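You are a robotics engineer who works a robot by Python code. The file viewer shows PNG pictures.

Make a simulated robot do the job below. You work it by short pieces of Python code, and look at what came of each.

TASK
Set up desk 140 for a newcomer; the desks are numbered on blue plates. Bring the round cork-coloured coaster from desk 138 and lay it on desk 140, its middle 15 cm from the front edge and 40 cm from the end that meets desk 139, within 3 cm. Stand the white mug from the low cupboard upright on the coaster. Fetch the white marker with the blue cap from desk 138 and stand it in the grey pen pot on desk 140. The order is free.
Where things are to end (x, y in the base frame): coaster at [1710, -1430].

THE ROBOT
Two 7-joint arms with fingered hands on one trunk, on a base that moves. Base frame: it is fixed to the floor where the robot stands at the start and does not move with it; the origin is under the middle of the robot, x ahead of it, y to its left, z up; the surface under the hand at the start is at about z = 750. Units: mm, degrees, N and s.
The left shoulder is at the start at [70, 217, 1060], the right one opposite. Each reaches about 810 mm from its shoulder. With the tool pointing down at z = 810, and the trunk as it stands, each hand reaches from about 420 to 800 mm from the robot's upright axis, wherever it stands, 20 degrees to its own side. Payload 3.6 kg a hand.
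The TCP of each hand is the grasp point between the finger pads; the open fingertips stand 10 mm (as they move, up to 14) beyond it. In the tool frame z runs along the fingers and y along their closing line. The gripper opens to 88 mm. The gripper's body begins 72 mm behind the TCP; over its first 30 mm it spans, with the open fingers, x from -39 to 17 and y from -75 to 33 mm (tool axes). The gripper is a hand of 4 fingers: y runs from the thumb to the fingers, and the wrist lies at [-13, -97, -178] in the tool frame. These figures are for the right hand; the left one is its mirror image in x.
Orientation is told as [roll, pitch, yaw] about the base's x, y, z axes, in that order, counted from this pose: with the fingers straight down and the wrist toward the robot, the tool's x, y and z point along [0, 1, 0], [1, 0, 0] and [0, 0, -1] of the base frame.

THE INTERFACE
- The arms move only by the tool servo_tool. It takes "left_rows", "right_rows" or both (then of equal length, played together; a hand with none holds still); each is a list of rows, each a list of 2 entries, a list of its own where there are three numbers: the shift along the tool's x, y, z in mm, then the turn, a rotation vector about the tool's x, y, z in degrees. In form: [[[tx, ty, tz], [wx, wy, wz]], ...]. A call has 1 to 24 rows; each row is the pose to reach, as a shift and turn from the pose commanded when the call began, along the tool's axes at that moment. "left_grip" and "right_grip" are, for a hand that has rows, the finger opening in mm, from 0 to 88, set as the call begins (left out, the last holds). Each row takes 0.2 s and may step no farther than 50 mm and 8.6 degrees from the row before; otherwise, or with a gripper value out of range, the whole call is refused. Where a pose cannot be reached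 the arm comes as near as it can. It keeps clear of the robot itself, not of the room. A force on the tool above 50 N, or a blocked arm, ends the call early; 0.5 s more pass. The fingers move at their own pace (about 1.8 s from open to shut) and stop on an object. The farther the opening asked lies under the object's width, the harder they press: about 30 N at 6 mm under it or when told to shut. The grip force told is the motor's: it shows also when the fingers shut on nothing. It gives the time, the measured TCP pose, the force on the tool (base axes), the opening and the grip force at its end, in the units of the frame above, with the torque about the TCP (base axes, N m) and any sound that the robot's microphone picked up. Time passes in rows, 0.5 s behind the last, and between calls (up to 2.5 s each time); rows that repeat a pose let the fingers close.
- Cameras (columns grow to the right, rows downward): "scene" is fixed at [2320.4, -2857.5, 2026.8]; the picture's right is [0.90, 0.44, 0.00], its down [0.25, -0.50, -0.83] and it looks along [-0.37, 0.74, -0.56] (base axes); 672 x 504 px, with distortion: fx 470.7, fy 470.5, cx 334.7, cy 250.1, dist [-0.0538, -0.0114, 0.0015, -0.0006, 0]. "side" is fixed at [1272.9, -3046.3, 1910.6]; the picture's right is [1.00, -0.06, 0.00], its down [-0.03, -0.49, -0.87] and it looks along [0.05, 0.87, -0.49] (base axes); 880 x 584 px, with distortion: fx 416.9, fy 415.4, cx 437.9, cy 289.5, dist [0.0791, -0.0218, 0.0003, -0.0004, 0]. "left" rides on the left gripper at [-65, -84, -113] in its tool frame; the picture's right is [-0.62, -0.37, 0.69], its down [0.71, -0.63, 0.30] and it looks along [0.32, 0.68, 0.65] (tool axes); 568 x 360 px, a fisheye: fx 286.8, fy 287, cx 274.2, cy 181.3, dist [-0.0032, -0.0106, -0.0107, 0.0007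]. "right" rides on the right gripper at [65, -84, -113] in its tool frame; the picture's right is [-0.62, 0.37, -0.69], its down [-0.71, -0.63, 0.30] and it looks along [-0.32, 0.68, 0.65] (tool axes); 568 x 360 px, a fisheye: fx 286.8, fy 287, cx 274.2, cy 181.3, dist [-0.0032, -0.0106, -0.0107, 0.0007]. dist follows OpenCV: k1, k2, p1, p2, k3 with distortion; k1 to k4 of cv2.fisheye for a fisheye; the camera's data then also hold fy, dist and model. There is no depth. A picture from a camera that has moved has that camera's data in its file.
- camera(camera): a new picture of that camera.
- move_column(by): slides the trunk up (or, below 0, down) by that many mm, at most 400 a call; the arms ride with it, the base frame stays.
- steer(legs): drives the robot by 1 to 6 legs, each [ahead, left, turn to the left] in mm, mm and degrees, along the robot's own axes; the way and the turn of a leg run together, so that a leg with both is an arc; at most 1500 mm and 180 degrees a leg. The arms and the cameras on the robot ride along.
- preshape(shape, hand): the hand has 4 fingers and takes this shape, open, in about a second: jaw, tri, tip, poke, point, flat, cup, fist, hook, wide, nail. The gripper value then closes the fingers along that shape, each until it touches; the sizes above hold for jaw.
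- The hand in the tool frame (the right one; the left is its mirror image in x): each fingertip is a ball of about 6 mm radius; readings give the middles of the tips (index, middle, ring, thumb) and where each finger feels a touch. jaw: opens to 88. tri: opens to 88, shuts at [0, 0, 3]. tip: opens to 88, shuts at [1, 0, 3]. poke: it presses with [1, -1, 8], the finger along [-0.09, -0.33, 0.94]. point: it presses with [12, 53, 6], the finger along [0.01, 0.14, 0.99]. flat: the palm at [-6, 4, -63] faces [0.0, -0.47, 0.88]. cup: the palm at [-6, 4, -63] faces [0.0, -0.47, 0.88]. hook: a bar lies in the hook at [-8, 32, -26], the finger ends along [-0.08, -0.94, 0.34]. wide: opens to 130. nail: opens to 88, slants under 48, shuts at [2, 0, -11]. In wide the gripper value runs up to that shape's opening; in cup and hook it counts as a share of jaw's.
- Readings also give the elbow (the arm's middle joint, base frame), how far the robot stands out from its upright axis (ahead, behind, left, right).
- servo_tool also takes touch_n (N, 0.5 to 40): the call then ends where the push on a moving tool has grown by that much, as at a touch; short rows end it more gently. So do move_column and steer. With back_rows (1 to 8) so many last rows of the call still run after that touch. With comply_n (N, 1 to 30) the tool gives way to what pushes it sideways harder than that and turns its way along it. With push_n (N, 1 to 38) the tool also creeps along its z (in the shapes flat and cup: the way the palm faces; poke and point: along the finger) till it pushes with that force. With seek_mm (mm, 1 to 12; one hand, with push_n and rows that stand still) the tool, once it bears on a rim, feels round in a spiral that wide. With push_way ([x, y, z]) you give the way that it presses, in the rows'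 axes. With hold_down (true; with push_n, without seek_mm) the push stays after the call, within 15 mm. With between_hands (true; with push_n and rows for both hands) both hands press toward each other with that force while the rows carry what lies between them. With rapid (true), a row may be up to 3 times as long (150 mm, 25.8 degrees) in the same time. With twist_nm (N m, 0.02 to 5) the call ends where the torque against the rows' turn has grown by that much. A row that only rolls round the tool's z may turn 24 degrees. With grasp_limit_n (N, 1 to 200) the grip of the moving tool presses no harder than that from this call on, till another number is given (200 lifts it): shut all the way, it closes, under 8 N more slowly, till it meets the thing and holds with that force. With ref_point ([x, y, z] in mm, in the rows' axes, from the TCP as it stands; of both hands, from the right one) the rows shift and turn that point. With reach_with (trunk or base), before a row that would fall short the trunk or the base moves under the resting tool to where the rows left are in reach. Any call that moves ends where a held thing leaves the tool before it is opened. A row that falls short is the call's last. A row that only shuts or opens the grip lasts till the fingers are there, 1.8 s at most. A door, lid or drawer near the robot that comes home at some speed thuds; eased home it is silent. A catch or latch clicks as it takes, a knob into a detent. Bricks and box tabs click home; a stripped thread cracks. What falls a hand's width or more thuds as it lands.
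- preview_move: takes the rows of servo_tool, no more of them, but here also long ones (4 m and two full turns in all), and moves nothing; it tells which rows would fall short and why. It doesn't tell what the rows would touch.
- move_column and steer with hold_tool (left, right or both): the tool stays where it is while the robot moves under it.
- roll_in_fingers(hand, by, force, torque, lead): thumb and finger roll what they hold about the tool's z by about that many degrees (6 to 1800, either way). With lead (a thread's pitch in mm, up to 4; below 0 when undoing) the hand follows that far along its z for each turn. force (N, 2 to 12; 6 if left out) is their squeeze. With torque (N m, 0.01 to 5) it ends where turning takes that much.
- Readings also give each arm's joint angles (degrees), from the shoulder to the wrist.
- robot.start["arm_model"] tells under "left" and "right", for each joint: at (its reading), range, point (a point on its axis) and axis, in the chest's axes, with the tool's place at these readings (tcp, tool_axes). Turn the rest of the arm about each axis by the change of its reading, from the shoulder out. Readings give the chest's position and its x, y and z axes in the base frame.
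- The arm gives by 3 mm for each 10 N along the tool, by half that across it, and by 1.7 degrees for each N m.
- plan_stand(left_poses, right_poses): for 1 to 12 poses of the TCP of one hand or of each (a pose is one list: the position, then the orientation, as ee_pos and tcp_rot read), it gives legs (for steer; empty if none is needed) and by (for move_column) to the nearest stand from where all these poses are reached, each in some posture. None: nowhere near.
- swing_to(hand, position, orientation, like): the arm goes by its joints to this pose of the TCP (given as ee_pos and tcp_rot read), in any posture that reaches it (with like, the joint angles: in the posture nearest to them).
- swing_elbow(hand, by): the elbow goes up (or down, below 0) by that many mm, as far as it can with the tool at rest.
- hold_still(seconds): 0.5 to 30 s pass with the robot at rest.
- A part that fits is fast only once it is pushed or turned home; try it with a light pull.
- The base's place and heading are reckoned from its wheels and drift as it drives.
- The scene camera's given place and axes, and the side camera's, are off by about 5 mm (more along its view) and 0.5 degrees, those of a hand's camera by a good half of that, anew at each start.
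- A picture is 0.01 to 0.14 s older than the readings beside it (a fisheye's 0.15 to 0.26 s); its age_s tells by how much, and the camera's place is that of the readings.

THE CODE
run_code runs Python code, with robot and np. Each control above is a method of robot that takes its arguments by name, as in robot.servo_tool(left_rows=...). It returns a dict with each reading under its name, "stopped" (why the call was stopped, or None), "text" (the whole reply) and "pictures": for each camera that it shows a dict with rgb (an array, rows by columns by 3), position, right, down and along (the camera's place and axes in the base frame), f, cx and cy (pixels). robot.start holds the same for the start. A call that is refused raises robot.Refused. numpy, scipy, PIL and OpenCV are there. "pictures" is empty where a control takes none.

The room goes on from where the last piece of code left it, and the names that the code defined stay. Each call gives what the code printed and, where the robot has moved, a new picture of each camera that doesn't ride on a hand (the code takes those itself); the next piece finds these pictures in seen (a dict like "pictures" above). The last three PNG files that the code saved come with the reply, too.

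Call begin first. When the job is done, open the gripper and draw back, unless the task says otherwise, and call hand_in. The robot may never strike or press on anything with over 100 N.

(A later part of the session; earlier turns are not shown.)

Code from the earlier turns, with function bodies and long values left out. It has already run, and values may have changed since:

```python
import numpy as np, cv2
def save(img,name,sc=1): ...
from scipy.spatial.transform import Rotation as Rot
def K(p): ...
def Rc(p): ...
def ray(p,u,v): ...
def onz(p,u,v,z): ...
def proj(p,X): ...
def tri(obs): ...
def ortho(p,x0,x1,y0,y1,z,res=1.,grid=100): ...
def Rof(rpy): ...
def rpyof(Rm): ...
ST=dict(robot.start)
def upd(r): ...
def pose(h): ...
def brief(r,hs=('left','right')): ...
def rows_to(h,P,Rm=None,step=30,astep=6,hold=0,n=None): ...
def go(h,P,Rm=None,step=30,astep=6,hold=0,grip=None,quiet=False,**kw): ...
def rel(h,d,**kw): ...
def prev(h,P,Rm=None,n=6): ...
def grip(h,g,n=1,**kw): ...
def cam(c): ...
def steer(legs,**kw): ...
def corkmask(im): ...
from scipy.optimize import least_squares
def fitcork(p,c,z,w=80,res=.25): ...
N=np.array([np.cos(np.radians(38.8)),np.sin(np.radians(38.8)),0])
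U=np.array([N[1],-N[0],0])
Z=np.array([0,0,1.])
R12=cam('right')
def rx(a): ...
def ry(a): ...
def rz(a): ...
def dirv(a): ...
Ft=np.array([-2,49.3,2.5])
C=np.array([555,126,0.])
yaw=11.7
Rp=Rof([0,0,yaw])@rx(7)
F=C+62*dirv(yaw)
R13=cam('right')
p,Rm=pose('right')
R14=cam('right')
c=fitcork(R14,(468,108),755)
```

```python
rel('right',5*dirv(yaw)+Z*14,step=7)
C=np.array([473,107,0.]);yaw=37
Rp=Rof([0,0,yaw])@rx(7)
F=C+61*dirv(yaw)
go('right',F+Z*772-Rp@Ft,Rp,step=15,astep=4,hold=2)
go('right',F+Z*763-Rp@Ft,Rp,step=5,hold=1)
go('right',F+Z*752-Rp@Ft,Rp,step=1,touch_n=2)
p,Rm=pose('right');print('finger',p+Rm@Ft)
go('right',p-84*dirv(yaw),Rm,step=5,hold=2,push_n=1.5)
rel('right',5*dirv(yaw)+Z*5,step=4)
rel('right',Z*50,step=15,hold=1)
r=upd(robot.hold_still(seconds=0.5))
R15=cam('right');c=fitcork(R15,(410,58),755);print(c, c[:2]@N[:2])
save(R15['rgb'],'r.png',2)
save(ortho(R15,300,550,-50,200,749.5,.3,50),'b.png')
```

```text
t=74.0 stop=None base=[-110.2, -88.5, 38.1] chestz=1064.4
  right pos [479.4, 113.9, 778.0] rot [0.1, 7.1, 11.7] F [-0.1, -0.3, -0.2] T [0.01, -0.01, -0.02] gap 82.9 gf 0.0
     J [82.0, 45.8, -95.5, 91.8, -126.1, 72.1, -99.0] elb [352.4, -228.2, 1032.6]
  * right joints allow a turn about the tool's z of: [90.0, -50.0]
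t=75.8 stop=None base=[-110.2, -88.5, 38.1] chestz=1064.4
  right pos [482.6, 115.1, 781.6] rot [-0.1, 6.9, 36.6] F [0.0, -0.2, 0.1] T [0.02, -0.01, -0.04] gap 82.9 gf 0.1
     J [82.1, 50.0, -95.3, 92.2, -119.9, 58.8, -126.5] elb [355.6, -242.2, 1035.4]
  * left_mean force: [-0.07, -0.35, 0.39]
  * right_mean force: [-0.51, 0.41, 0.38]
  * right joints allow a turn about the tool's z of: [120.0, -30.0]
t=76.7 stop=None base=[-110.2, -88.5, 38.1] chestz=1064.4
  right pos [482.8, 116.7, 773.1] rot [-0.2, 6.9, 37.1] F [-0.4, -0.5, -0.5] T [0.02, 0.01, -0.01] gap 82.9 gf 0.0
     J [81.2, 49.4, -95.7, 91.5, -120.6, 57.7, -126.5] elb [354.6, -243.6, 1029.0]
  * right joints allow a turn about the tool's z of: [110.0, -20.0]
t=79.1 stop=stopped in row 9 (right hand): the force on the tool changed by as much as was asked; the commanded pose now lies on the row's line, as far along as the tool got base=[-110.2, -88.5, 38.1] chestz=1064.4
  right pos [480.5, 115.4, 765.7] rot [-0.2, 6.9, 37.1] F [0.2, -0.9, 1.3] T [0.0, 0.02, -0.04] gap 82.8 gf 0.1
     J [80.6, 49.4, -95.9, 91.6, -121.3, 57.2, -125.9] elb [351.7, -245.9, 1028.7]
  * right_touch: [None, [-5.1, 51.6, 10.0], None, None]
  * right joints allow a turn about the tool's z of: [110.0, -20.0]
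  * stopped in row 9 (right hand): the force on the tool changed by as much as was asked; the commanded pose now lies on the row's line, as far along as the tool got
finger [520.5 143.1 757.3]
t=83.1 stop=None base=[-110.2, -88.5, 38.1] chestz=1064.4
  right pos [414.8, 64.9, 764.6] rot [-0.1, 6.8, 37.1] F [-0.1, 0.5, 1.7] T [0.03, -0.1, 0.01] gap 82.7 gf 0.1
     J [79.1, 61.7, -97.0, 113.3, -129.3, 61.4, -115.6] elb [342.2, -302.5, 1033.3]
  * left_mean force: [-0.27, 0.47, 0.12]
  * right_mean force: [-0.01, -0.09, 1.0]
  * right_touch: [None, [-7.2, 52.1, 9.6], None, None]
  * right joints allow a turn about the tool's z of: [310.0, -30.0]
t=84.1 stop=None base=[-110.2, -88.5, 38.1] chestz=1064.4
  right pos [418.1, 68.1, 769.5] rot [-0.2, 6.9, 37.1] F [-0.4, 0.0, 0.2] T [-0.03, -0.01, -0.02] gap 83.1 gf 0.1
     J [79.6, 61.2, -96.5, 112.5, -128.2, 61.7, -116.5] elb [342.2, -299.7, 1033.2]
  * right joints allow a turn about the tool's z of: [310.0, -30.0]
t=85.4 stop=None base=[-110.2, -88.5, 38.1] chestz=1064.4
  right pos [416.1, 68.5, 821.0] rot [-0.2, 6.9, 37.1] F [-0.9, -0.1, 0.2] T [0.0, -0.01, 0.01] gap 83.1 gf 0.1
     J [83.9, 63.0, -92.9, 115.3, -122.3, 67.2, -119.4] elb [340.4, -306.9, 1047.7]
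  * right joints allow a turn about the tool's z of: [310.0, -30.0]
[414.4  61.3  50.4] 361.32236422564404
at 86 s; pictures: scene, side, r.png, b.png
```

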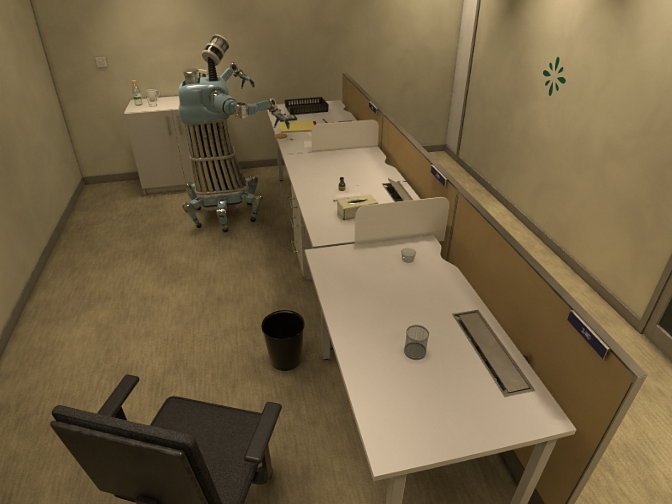

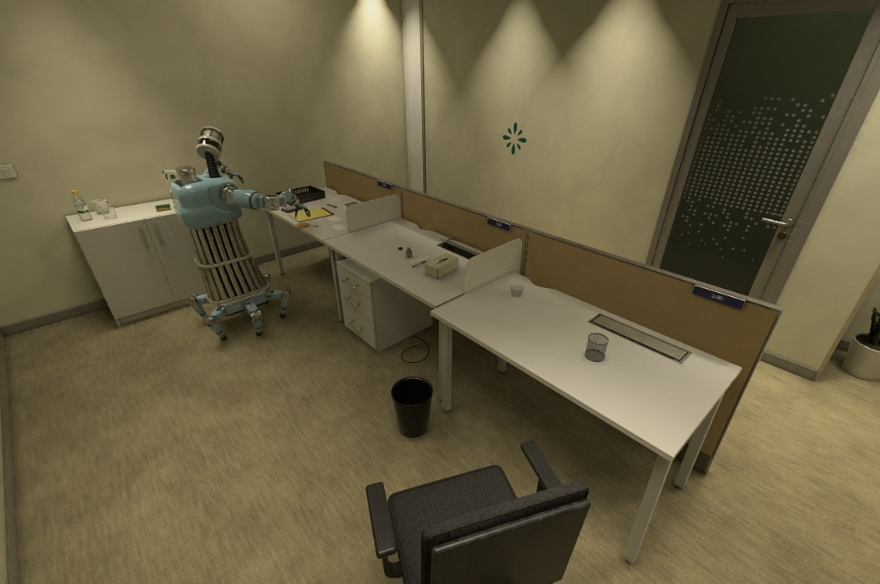

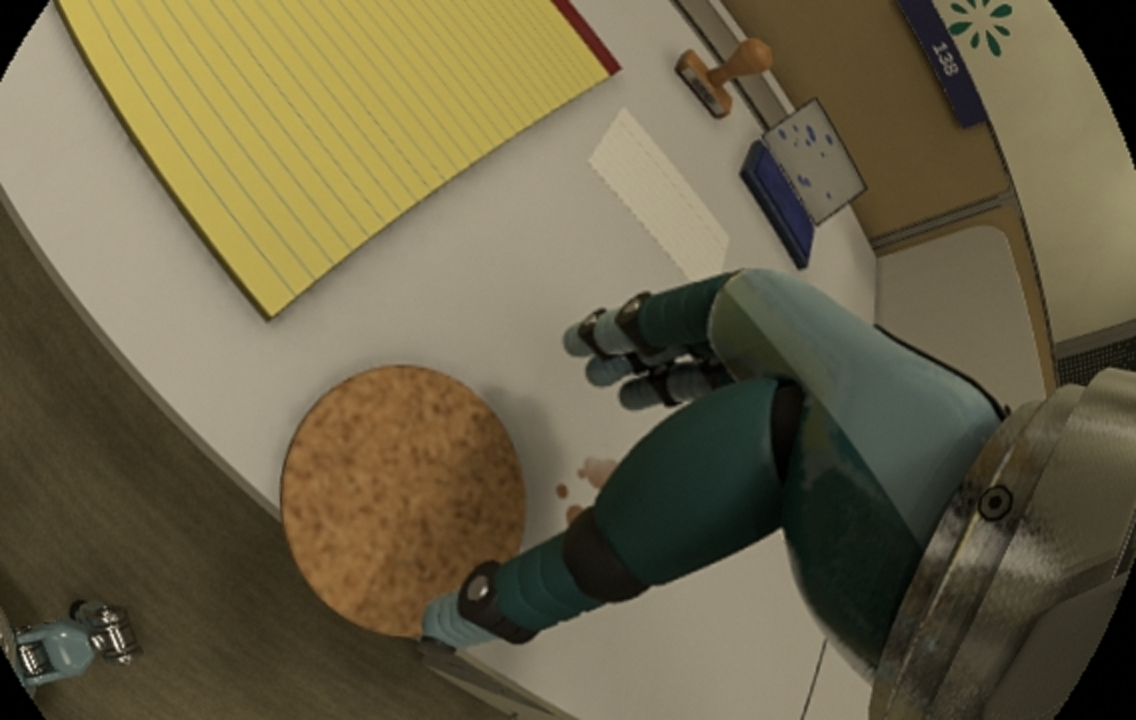

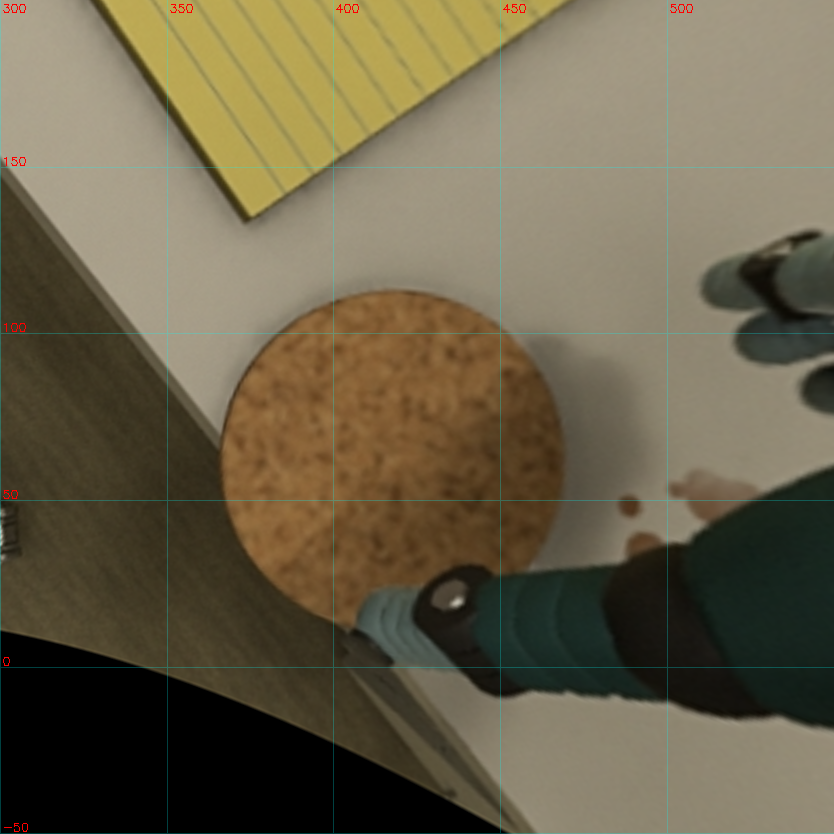

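```python
Pe=np.array([414.8,64.9,0])
go('right',Pe+7*dirv(yaw)+Z*772,Rp,step=12,hold=1)
go('right',Pe+7*dirv(yaw)+Z*762,Rp,step=1,touch_n=2)
p,Rm=pose('right')
go('right',Pe-17*dirv(yaw)+Z*p[2],Rm,step=2.5,hold=2,push_n=1.5)
rel('right',6*dirv(yaw)+Z*3,step=3)
rel('right',Z*55,step=15,hold=1)
r=upd(robot.hold_still(seconds=0.5))
R16=cam('right');c=fitcork(R16,(400,50),755);print(c, c[:2]@N[:2])
save(R16['rgb'],'r.png',2)
save(ortho(R16,300,550,-50,200,749.5,.3,50),'b.png')
```

```text
t=87.2 stop=None base=[-110.2, -88.5, 38.1] chestz=1064.4
  right pos [421.5, 68.9, 771.5] rot [0.2, 7.2, 37.1] F [-0.2, -0.3, 0.5] T [0.01, 0.03, 0.0] gap 83.1 gf 0.0
     J [78.9, 61.1, -95.2, 111.3, -127.1, 61.6, -117.9] elb [338.6, -303.5, 1031.7]
  * right joints allow a turn about the tool's z of: [310.0, -30.0]
t=89.3 stop=stopped in row 8 (right hand): the force on the tool changed by as much as was asked; the commanded pose now lies on the row's line, as far along as the tool got base=[-110.2, -88.5, 38.1] chestz=1064.4
  right pos [421.0, 68.3, 766.6] rot [0.3, 7.2, 37.1] F [-0.9, 0.2, -0.9] T [-0.03, 0.01, 0.03] gap 81.9 gf 0.0
     J [78.3, 60.9, -95.5, 111.2, -127.9, 61.1, -117.4] elb [343.6, -300.3, 1029.9]
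  * right joints allow a turn about the tool's z of: [310.0, -30.0]
  * stopped in row 8 (right hand): the force on the tool changed by as much as was asked; the commanded pose now lies on the row's line, as far along as the tool got
t=92.1 stop=None base=[-110.2, -88.5, 38.1] chestz=1064.4
  right pos [400.9, 54.0, 766.1] rot [0.1, 7.0, 37.1] F [0.2, 0.6, 0.3] T [0.03, -0.05, 0.04] gap 82.5 gf 0.1
     J [77.5, 64.2, -95.8, 117.2, -130.5, 62.3, -114.5] elb [337.9, -314.7, 1029.2]
  * left_mean force: [0.11, -0.15, -0.07]
  * right_mean force: [0.37, 0.64, 1.67]
  * right_touch: [None, [-7.2, 51.2, 9.2], None, None]
  * right joints allow a turn about the tool's z of: [310.0, -30.0]
t=93.0 stop=None base=[-110.2, -88.5, 38.1] chestz=1064.4
  right pos [404.8, 57.6, 769.2] rot [0.1, 7.1, 37.1] F [-0.7, -0.2, -0.1] T [0.01, -0.01, -0.02] gap 82.7 gf 0.1
     J [77.9, 63.5, -95.3, 115.8, -129.4, 62.3, -115.5] elb [339.9, -314.9, 1031.1]
  * right joints allow a turn about the tool's z of: [310.0, -30.0]
t=94.2 stop=None base=[-110.2, -88.5, 38.1] chestz=1064.4
  right pos [406.4, 59.3, 823.8] rot [0.1, 7.0, 37.1] F [0.1, -1.1, 0.2] T [0.01, -0.01, -0.02] gap 82.7 gf 0.1
     J [82.7, 65.1, -91.1, 118.6, -122.4, 68.4, -118.8] elb [339.0, -315.6, 1048.8]
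  * right joints allow a turn about the tool's z of: [310.0, -30.0]
[400.   49.6  50.5] 342.8011574052847
at 95 s; pictures: scene, side, r.png, b.png
```

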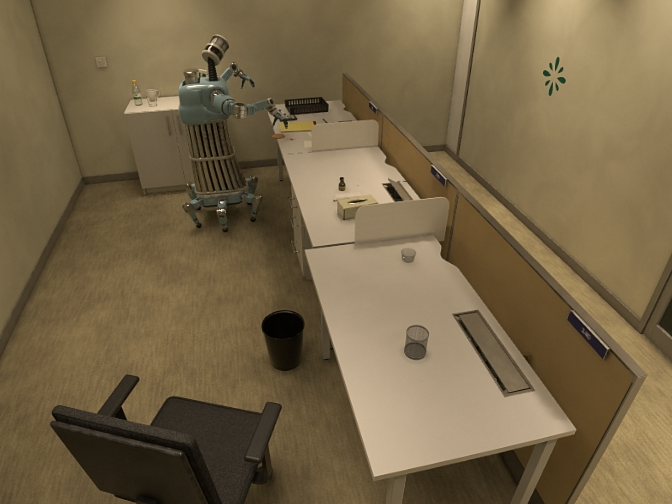

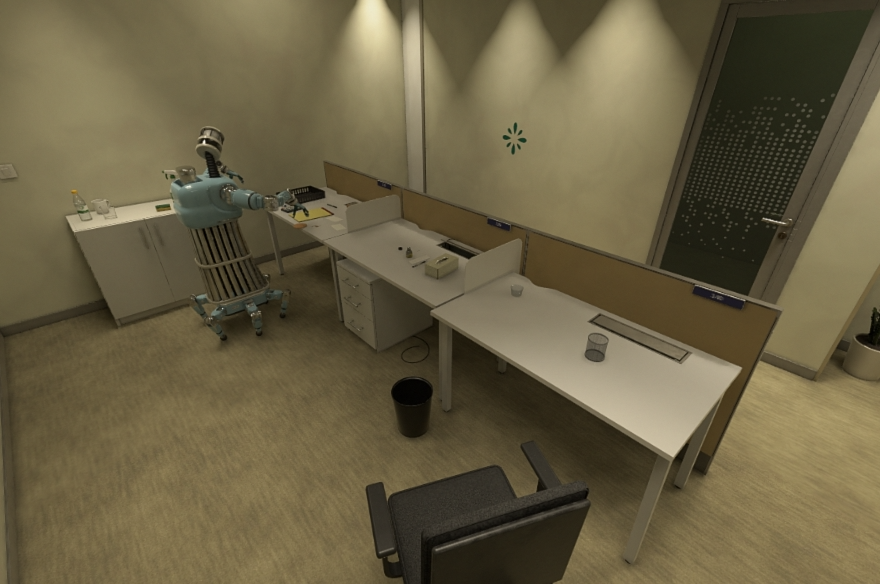

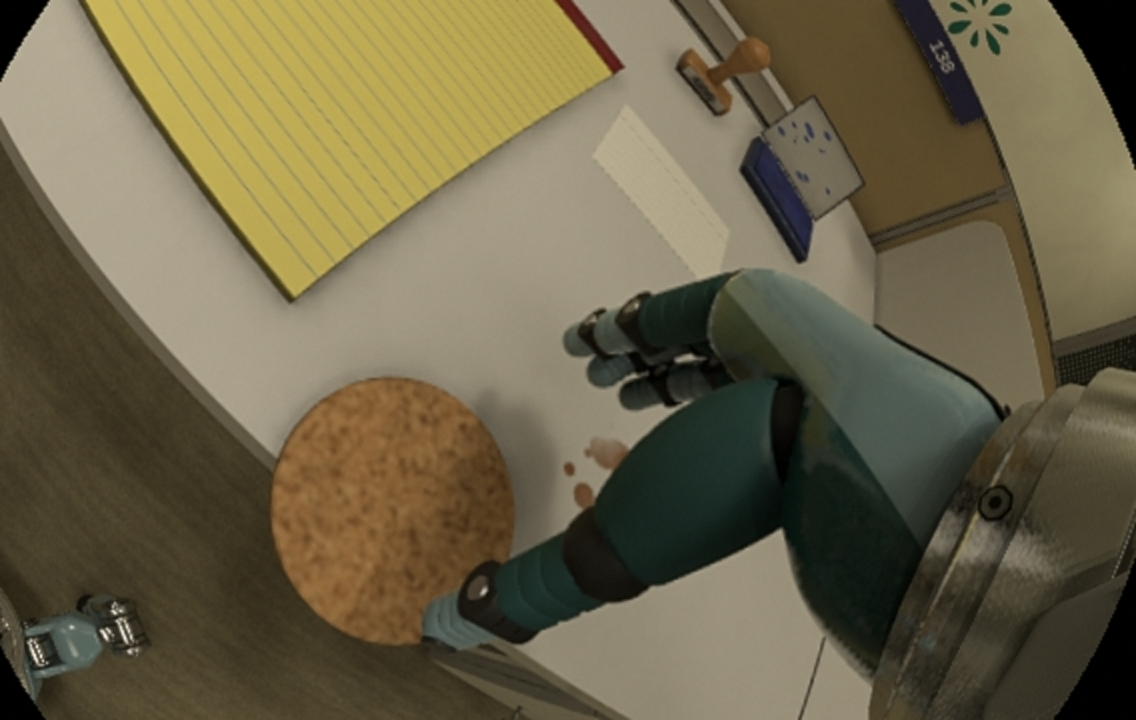

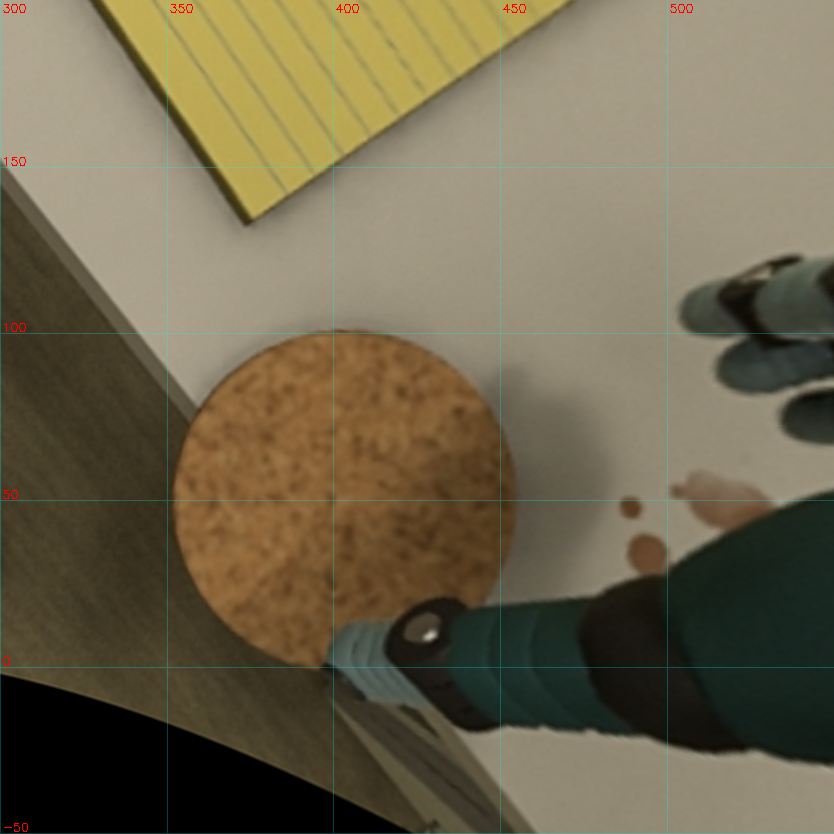

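```python
AM=robot.start['arm_model']
def fk(h,q):
    m=AM[h];Rm=np.eye(3);t=np.zeros(3);pts=[]
    for i in range(7):
        a=np.array(m['axis'][i]);a/=np.linalg.norm(a);p=np.array(m['point'][i])
        pts.append(Rm@p+t)
        Ri=Rot.from_rotvec(a*np.radians(q[i]-m['at'][i])).as_matrix()
        t=Rm@(p-Ri@p)+t;Rm=Rm@Ri
    return Rm@np.array(m['tcp'])+t,Rm@np.array(m['tool_axes']).T,np.array(pts)
def chest(): return np.array(ST['chest position']),np.array(ST['chest axes']).T
def ikc(h,Pc,Rc_,q0,w=0.02):
    rg=np.array(AM[h]['range']);q0=np.clip(q0,rg[:,0]+1,rg[:,1]-1)
    def f(q):
        p,Rm,_=fk(h,q)
        return np.r_[p-Pc,3*Rot.from_matrix(Rm.T@Rc_).as_rotvec(degrees=True),w*(q-q0)]
    s=least_squares(f,q0,bounds=(rg[:,0],rg[:,1]),max_nfev=60)
    return s.x,np.linalg.norm(s.fun[:6])
def ikall(h,P,Rm,ch=None,n=25,show=6):
    cp,cR=ch if ch is not None else chest()
    Pc=cR.T@(np.array(P)-cp);Rc_=cR.T@Rm;rg=np.array(AM[h]['range']);rng=np.random.default_rng(0);out=[]
    for i in range(n):
        q0=np.array(ST[h+'_joint angles']) if i==0 else rng.uniform(rg[:,0]*.8+rg[:,1]*.2,rg[:,1]*.8+rg[:,0]*.2)
        q,e=ikc(h,Pc,Rc_,q0,0.01)
        if e<2: out.append((np.min(np.minimum(q-rg[:,0],rg[:,1]-q)),q,fk(h,q)[2][3]))
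    out.sort(key=lambda o:-o[0])
    for o in out[:show]: print('  margin %.0f'%o[0],o[1].round(),'elbow(chest)',o[2].round())
    return out
p,Rm,_=fk('right',ST['right_joint angles']);cp,cR=chest();print(cp+cR@p,ST['right_ee_pos'],rpyof(cR@Rm))
C=np.array([400,49.6,752.5])
RA=np.stack([-U,Z,N],1);RBp=np.stack([U,-Z,N],1)
print(np.linalg.det(RA),np.linalg.det(RBp),rpyof(RA),rpyof(RBp))
for nm,Rm in(('A',RA),('B',RBp)):
  for back in (0,130):
    print(nm,back);ikall('right',C-34*N,Rm,ch=(cp-back*N,cR),n=14,show=5)
```

```text
[405.9  59.  824.3] [406.4, 59.2, 823.8] [ 0.2  7.1 37.1]
solution.py:74: UserWarning: Gimbal lock detected. Setting third angle to zero since it is not possible to uniquely determine all angles.
1.0 1.0 [ 38.8 -90.    0. ] [141.2  90.    0. ]
A 0
  margin 43 [-12.  35. -35.  92.  50.  72. -31.] elbow(chest) [  43. -364. -236.]
  margin 27 [-23.   4.  -3.  92.   5.  58.  -2.] elbow(chest) [ -13. -234. -266.]
  margin 24 [-23.   1.   0.  92.  -0.  58.   1.] elbow(chest) [ -14. -220. -266.]
  margin 23 [ 18.  50. -78.  92.  77.  92. -41.] elbow(chest) [ 137. -412. -188.]
  margin 19 [ 25.  51. -87.  92.  81.  96. -42.] elbow(chest) [ 154. -414. -179.]
A 130
  margin 33 [ 32.  36. -77.  68.  82.  82. -30.] elbow(chest) [ 202. -359. -201.]
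  margin 23 [ 37.  37. -86.  68. -92. -86. 149.] elbow(chest) [ 216. -361. -189.]
  margin 22 [ 33.  37. -79.  68. -97. -83. 150.] elbow(chest) [ 205. -360. -198.]
  margin 19 [ 3. -4.  6. 68. -9. 56.  5.] elbow(chest) [ 113. -201. -275.]
  margin 18 [  3.  -5.   7.  68. -12.  57.   7.] elbow(chest) [ 113. -196. -275.]
B 0
  margin 12 [  73.   67. -120.  132.   -9.  -64.  -75.] elbow(chest) [ 191. -463.  -52.]
  margin 12 [  61.   69. -107.  132.  -10.  -63.  -80.] elbow(chest) [ 174. -466.  -69.]
  margin 12 [ -19.   44.  -22.  132.  -11.  -55. -126.] elbow(chest) [  28. -403. -203.]
  margin 12 [ 48.  70. -94. 132. -10. -62. -84.] elbow(chest) [ 159. -468.  -83.]
  margin 12 [ 25.  69. -71. 132. -11. -61. -92.] elbow(chest) [ 132. -466. -109.]
B 130
  margin 36 [ 58.  56. -91. 108.   6. -52. -94.] elbow(chest) [ 221. -431.  -95.]
  margin 36 [ 56.  56. -88. 108.   6. -52. -95.] elbow(chest) [ 219. -431.  -99.]
  margin 36 [  40.   54.  -70.  108.    5.  -53. -105.] elbow(chest) [ 196. -427. -134.]
  margin 29 [  81.   53. -118.  108.    7.  -50.  -78.] elbow(chest) [ 254. -422.  -43.]
  margin 24 [   4.   26.  -21.  108.    0.  -54. -148.] elbow(chest) [ 114. -328. -252.]
at 95 s; pictures: none, as the robot has not moved
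```

```python
go('right',[380,30,950],[0,0,38],step=25,hold=1)
go('left',[90,500,930],[0,0,53],step=25,hold=2)
for s in ('tri','tip','jaw'):
    r=upd(robot.preshape(shape=s,hand='left'));print(s,r['left_fingertips'])
    r=upd(robot.servo_tool(left_rows=[[[0,0,0],[0,0,0]]]*6,left_grip=20));print(r['left_finger_gap'],r['left_fingertips'])
    globals()['Ls_'+s]=cam('left')
save(np.hstack([Ls_tri['rgb'],Ls_tip['rgb'],Ls_jaw['rgb']]),'l.png',1)
save(ortho(Ls_jaw,0,300,420,720,759,.33,50),'b.png')
```

```text
t=96.6 stop=None base=[-110.2, -88.5, 38.1] chestz=1064.4
  right pos [380.1, 29.2, 949.8] rot [0.0, -0.2, 38.0] F [-0.2, -0.6, 0.1] T [0.0, -0.01, -0.01] gap 82.7 gf 0.2
     J [92.4, 75.1, -79.9, 132.3, -112.5, 78.7, -121.2] elb [314.6, -359.2, 1073.8]
  * right joints allow a turn about the tool's z of: [310.0, -30.0]
t=99.4 stop=None base=[-110.2, -88.5, 38.1] chestz=1068.6
  left pos [89.1, 500.2, 932.8] rot [0.0, -0.2, 52.7] F [0.8, 0.1, 0.7] T [0.03, -0.01, 0.0] gap 87.6 gf 0.0
     J [-41.1, 102.9, 44.1, 115.0, 69.9, -64.4, 55.7] elb [-299.6, 377.1, 1115.6]
  * left_mean force: [0.42, -0.01, -0.03]
  * right_mean force: [-0.15, -0.15, -0.06]
  * left joints allow a turn about the tool's z of: [190.0, -140.0]
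tri [[-6.9, 49.1, 2.1], [7.1, 49.6, 3.3], [21.3, -7.0, -41.9], [0.0, -49.3, 1.2]]
20.4 [[-7.2, 16.0, 2.5], [6.4, 16.5, 3.4], [20.8, -5.8, -45.7], [0.0, -17.0, 2.1]]
tip [[-0.4, 48.2, 1.8], [6.9, -2.6, -38.2], [20.8, -5.8, -45.7], [-0.3, -48.8, 1.7]]
20.5 [[-0.1, 15.6, 3.6], [7.3, -2.7, -40.0], [20.9, -5.5, -47.2], [-0.2, -17.4, 2.3]]
jaw [[-4.8, 45.6, 4.4], [9.1, 43.7, 4.2], [22.3, 44.1, 1.8], [0.1, -48.5, 1.6]]
21.3 [[-5.0, 16.7, 2.3], [8.9, 15.9, 2.5], [23.1, 16.3, 0.1], [-0.7, -17.1, 1.9]]
at 111 s; pictures: scene, side, l.png, b.png
```

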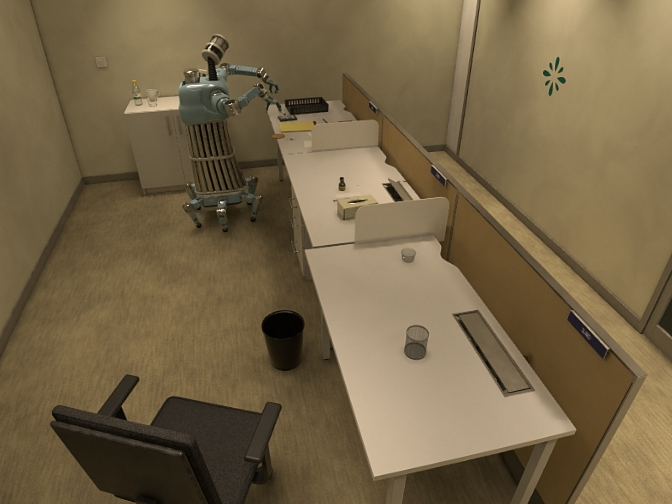

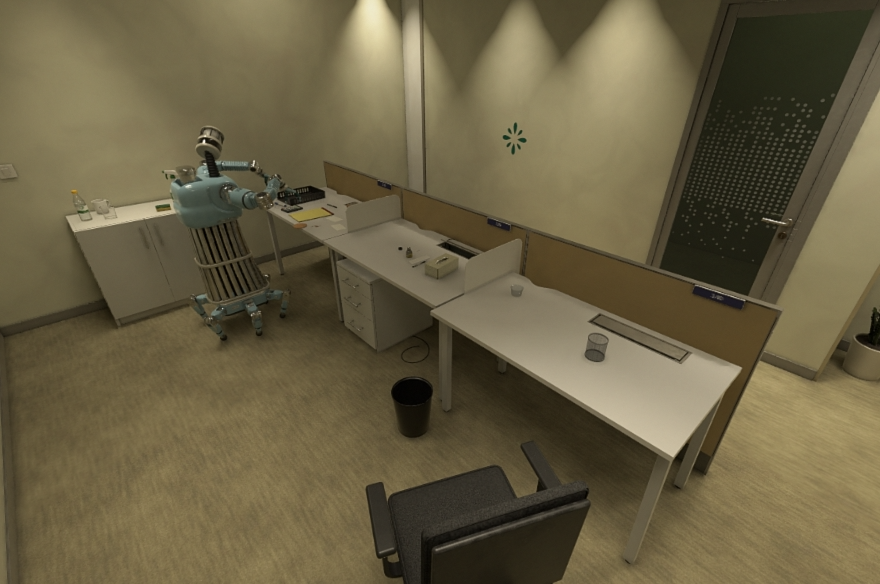

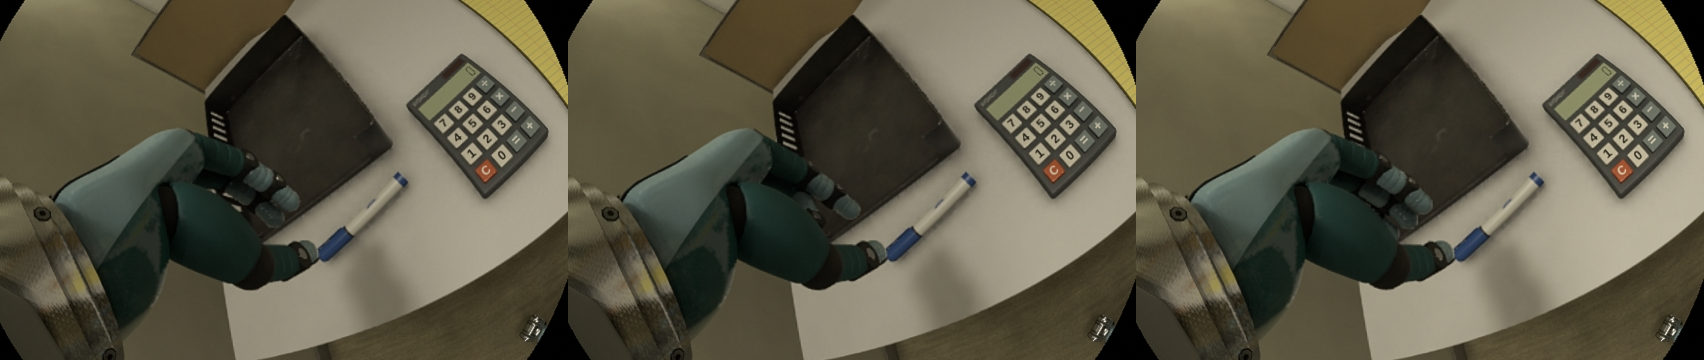

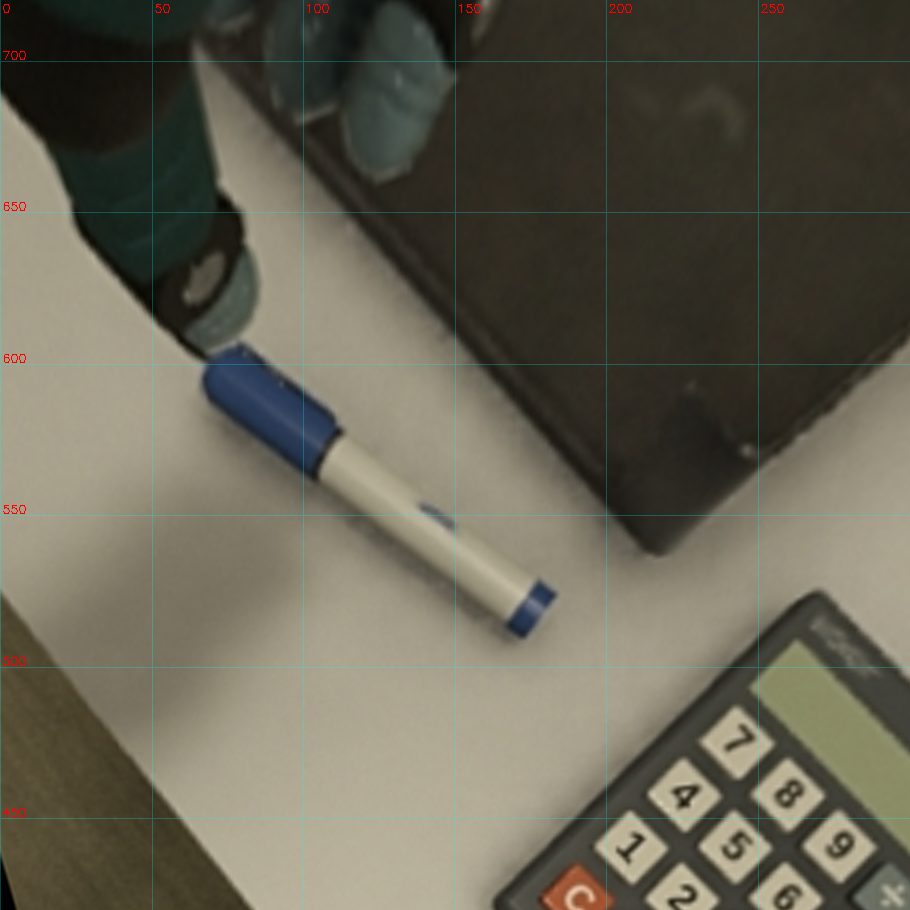

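```python
r=upd(robot.preshape(shape='tri',hand='left'))
Mend=np.array([179,517,0.]);Mdir=np.array([72-179,600-517,0.]);Mdir/=np.linalg.norm(Mdir)
G=Mend+28*Mdir;yawM=np.degrees(np.arctan2(Mdir[1],Mdir[0]))-90;print(G,yawM)
go('left',G+Z*880,[0,0,yawM],step=15,hold=4,grip=34)
go('left',G+Z*830,[0,0,yawM],step=15,hold=1)
r=upd(robot.hold_still(seconds=0.5));print(ST['left_fingertips'])
L2=cam('left');save(L2['rgb'],'l.png',2)
save(ortho(L2,30,280,450,680,758.5,.27,50),'b.png')
```

```text
[156.9 534.2   0. ] 52.19923363836767
t=114.2 stop=None base=[-110.2, -88.5, 38.1] chestz=1064.9
  left pos [155.6, 535.0, 879.0] rot [-0.1, 0.1, 52.3] F [-0.4, 0.0, -0.5] T [0.01, 0.02, -0.01] gap 31.8 gf 0.0
     J [-51.8, 123.1, 39.6, 97.8, 74.7, -47.9, 60.9] elb [-212.7, 388.0, 1148.9]
  * left_mean force: [0.34, 0.19, 0.01]
  * right_mean force: [0.22, -0.13, 0.18]
  * left joints allow a turn about the tool's z of: [90.0, -70.0]
t=115.7 stop=None base=[-110.2, -88.5, 38.1] chestz=1064.6
  left pos [156.5, 533.1, 828.8] rot [-0.1, 0.1, 52.3] F [1.4, -0.5, -0.8] T [0.01, -0.01, -0.04] gap 31.8 gf 0.0
     J [-54.0, 127.9, 32.4, 96.8, 70.9, -39.8, 68.9] elb [-191.3, 391.0, 1150.8]
  * left joints allow a turn about the tool's z of: [20.0, -60.0]
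[[-7.1, 22.6, 3.4], [6.6, 23.3, 2.5], [21.3, -5.7, -45.6], [0.7, -23.7, 3.3]]
at 116 s; pictures: scene, side, l.png, b.png
```

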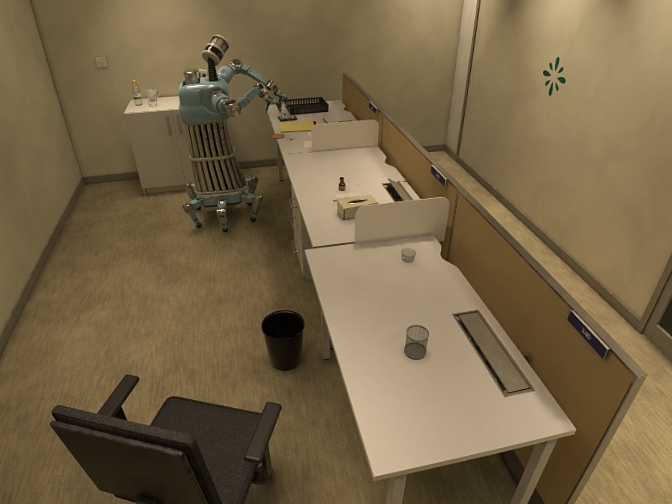

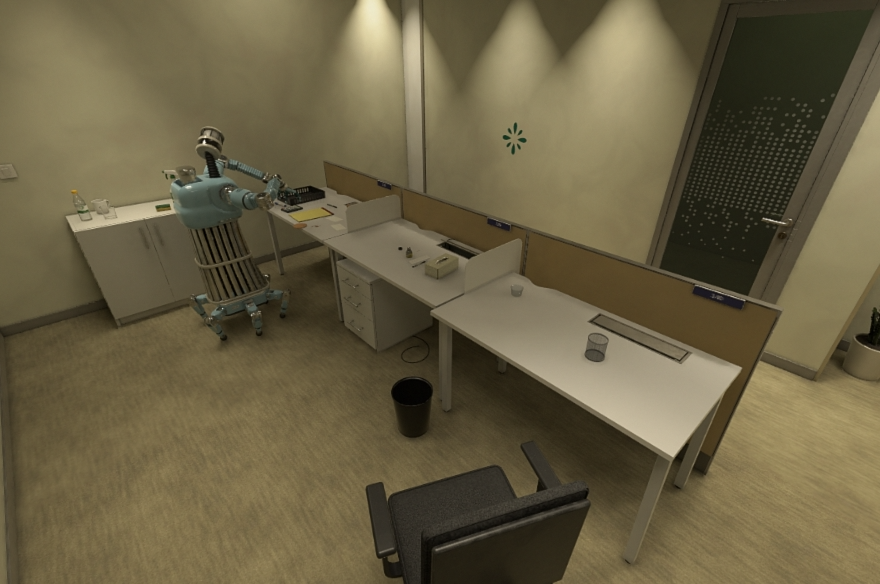

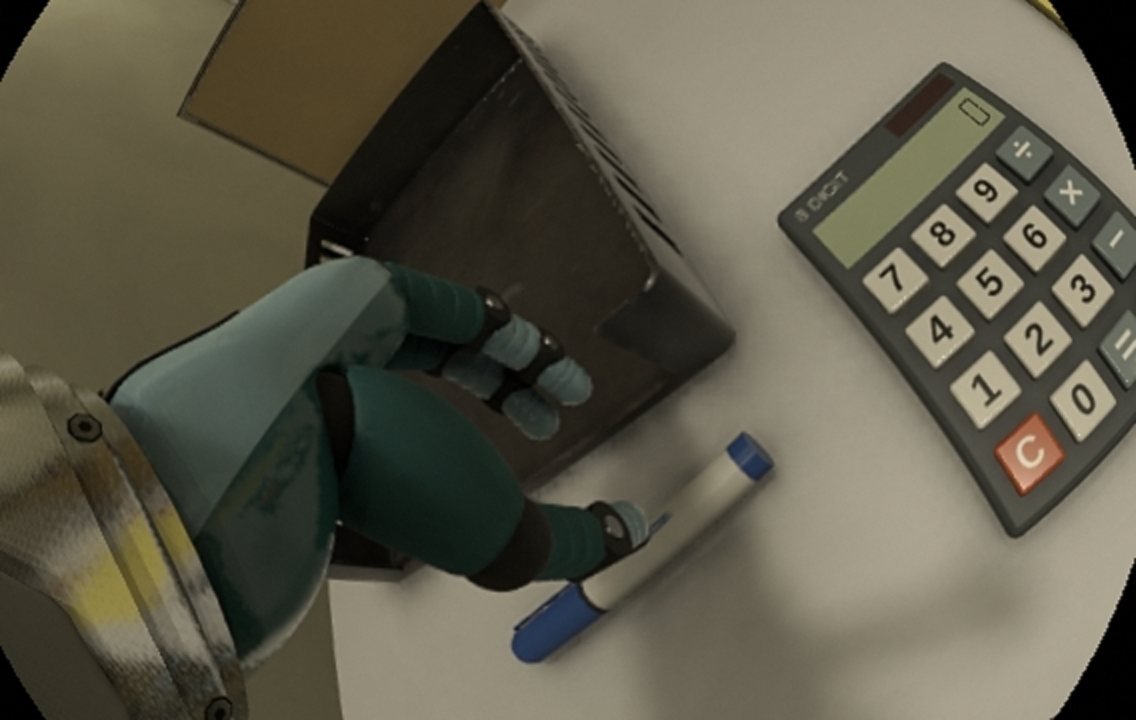

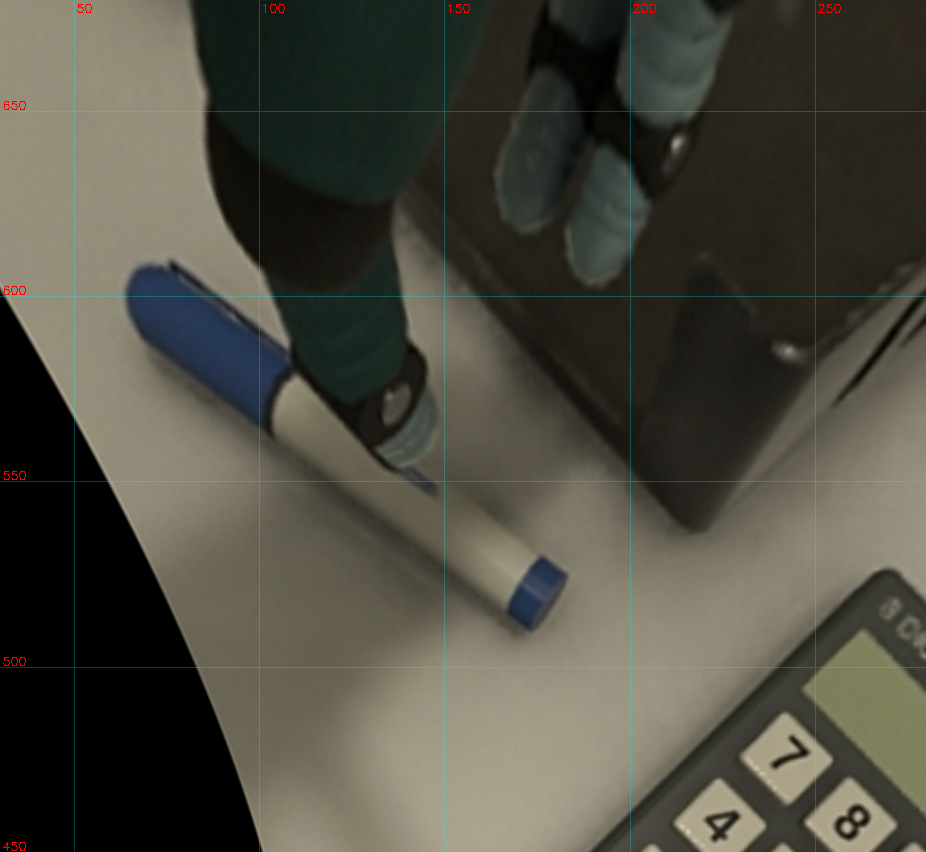

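```python
G=np.array([156,534,0.]);yawM=52.6
go('left',G+Z*780,[0,0,yawM],step=5,hold=1,touch_n=2)
L3=cam('left');save(L3['rgb'],'r.png',2)
if not ST['stopped']:
    go('left',G+Z*755,[0,0,yawM],step=1.2,touch_n=2)
r=upd(robot.hold_still(seconds=0.5));brief(r,('left',))
L4=cam('left');save(L4['rgb'],'l.png',2)
```

```text
t=118.5 stop=None base=[-110.2, -88.5, 38.1] chestz=1065.3
  left pos [157.3, 533.6, 779.6] rot [-0.1, 0.1, 52.3] F [-0.4, -0.1, -0.5] T [0.02, 0.01, 0.0] gap 31.8 gf 0.0
     J [-59.7, 132.3, 28.8, 93.9, 65.0, -33.3, 77.7] elb [-168.1, 394.1, 1145.6]
  * left joints allow a turn about the tool's z of: [20.0, -50.0]
t=122.9 stop=stopped in row 20 (left hand): the force on the tool changed by as much as was asked; the commanded pose now lies on the row's line, as far along as the tool got base=[-110.2, -88.5, 38.1] chestz=1065.3
  left pos [156.5, 536.2, 759.8] rot [0.2, -0.1, 52.7] F [0.6, -0.8, -0.2] T [0.01, 0.0, 0.0] gap 31.8 gf 0.1
     J [-63.0, 132.9, 29.2, 92.7, 61.0, -32.3, 81.6] elb [-163.4, 393.2, 1132.6]
  * left joints allow a turn about the tool's z of: [20.0, -40.0]
  * stopped in row 20 (left hand): the force on the tool changed by as much as was asked; the commanded pose now lies on the row's line, as far along as the tool got
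t=123.4 stop=None base=[-110.2, -88.5, 38.1] chestz=1065.3
  left pos [156.5, 536.2, 759.8] rot [0.2, -0.1, 52.7] F [0.1, 0.1, 0.2] T [-0.01, 0.01, -0.02] gap 31.8 gf 0.0
     J [-63.0, 132.9, 29.2, 92.7, 61.0, -32.3, 81.6] elb [-163.4, 393.2, 1132.6]
  * left_mean force: [0.05, -0.16, 0.27]
  * right_mean force: [-0.13, -0.02, 0.56]
at 123 s; pictures: scene, side, r.png, l.png
```

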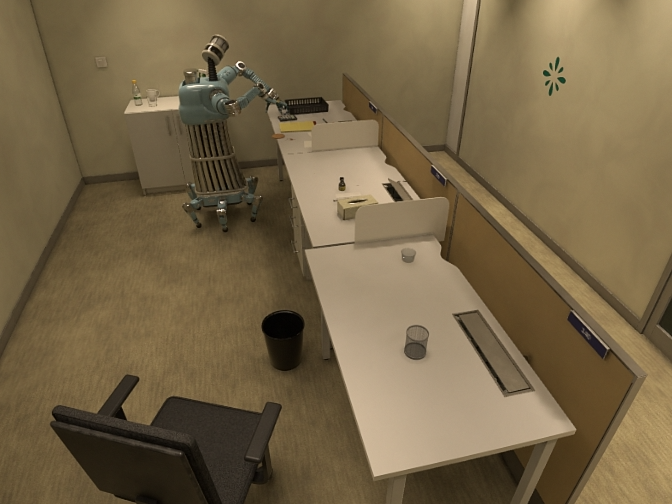

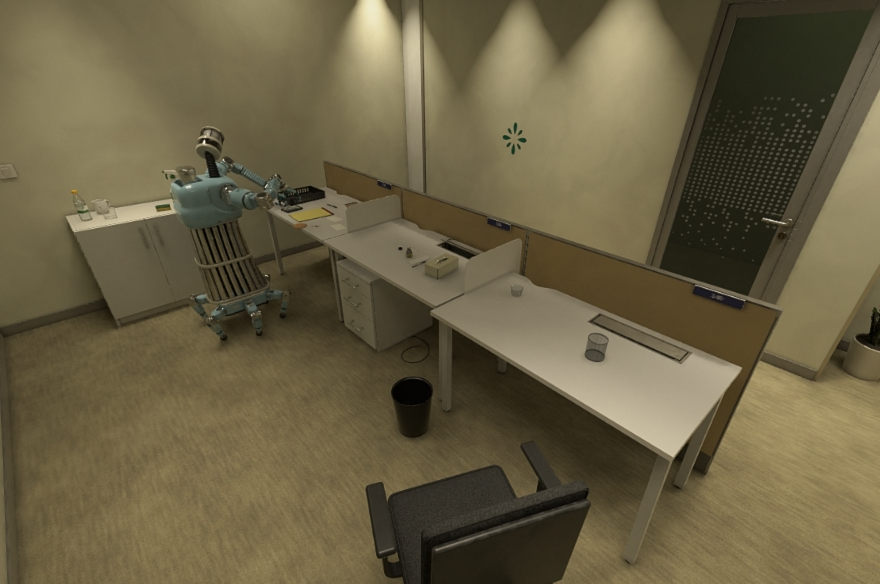

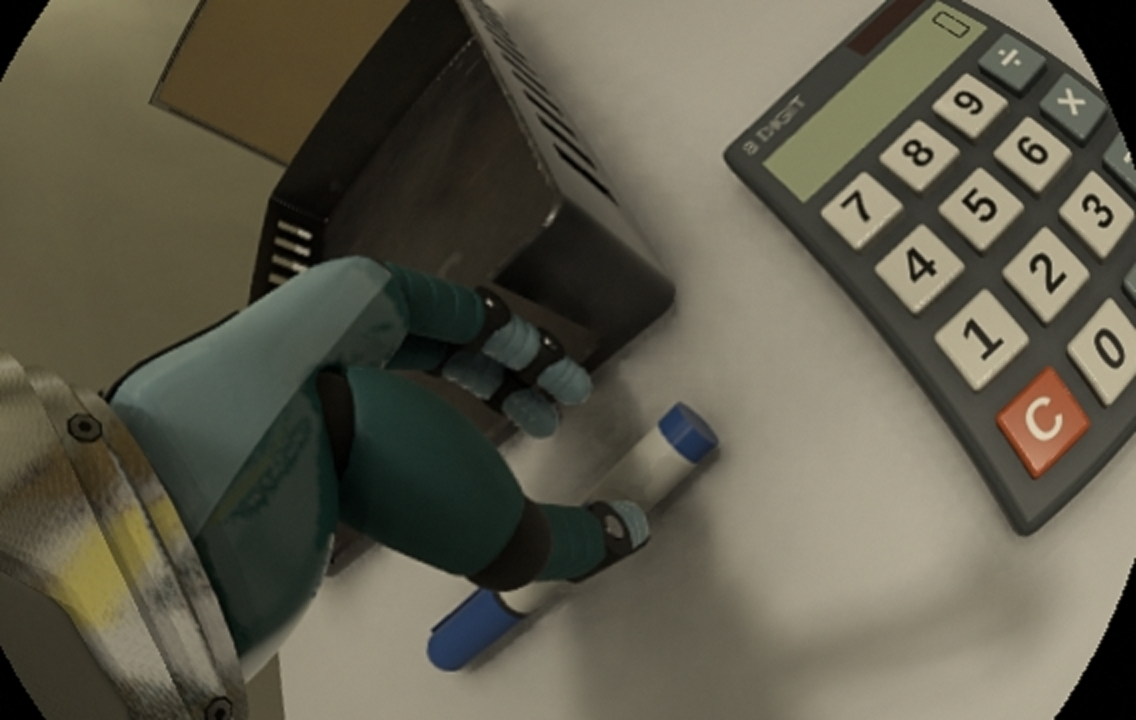

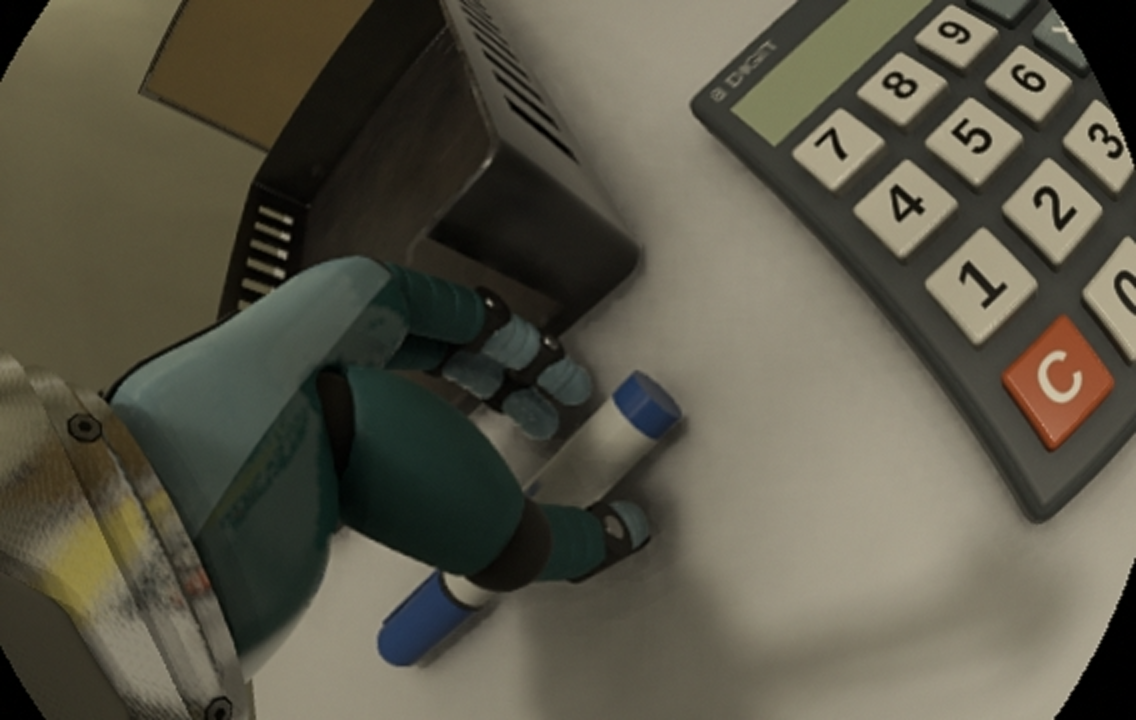

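```python
r=upd(robot.servo_tool(left_rows=[[[0,0,0],[0,0,0]]]*8,left_grip=0,grasp_limit_n=7));brief(r,('left',));print(ST['left_fingertips'])
r=upd(robot.servo_tool(left_rows=[[[0,0,0],[0,0,0]]]*4,left_grip=0,grasp_limit_n=12));brief(r,('left',));print(ST['left_fingertips'])
L5=cam('left');save(L5['rgb'],'r.png',2)
rel('left',Z*20,step=3,hold=3);print(ST['left_fingertips'])
L6=cam('left');save(L6['rgb'],'l.png',2)
```

```text
t=125.5 stop=None base=[-110.2, -88.5, 38.1] chestz=1065.3
  left pos [156.4, 536.3, 760.1] rot [0.2, -0.1, 52.7] F [-0.3, -0.9, 0.4] T [-0.02, -0.01, 0.03] gap 9.7 gf 7.1
     J [-63.0, 132.9, 29.2, 92.7, 61.0, -32.3, 81.6] elb [-163.4, 393.2, 1132.6]
  * left_mean force: [-0.02, -0.04, 0.61]
  * left_touch: [[-6.9, 8.0, 4.0], [7.3, 7.2, 2.8], None, [0.3, -10.0, 3.0]]
  * right_mean force: [-0.03, 0.02, -0.11]
  * left joints allow a turn about the tool's z of: [20.0, -40.0]
[[-7.2, 10.2, 4.7], [7.3, 10.7, 3.2], [20.9, -6.3, -53.2], [1.6, -13.9, 3.1]]
t=126.5 stop=None base=[-110.2, -88.5, 38.1] chestz=1065.3
  left pos [156.6, 536.0, 760.1] rot [0.2, -0.1, 52.7] F [0.4, -0.6, 1.8] T [-0.02, -0.03, -0.03] gap 9.2 gf 12.4
     J [-63.0, 132.9, 29.2, 92.7, 60.9, -32.3, 81.6] elb [-163.4, 393.2, 1132.6]
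  * left_mean force: [0.25, -0.11, 0.91]
  * left_touch: [[-7.4, 7.2, 4.3], [6.8, 8.0, 3.2], None, [1.0, -10.3, 1.2]]
  * right_mean force: [0.15, -0.1, 0.01]
  * left joints allow a turn about the tool's z of: [20.0, -40.0]
[[-7.9, 9.8, 4.4], [7.3, 10.7, 3.2], [21.1, -3.0, -54.6], [0.7, -13.0, 2.0]]
t=128.6 stop=None base=[-110.2, -88.5, 38.1] chestz=1065.3
  left pos [156.9, 534.8, 780.8] rot [0.2, -0.1, 52.7] F [0.2, -0.5, -1.5] T [0.04, 0.01, 0.04] gap 8.2 gf 12.0
     J [-59.6, 132.1, 28.8, 94.2, 64.1, -33.7, 78.5] elb [-164.3, 389.1, 1143.2]
  * left_mean force: [-0.05, 0.12, -0.29]
  * left_touch: [[-7.3, 6.6, 3.4], [7.1, 7.1, 3.0], None, [0.1, -9.5, 3.5]]
  * right_mean force: [-0.03, -0.02, 0.08]
  * left joints allow a turn about the tool's z of: [20.0, -50.0]
[[-7.9, 9.8, 4.4], [7.3, 10.7, 3.2], [21.1, -3.0, -54.6], [0.0, -14.4, 3.4]]
at 129 s; pictures: scene, side, r.png, l.png
```

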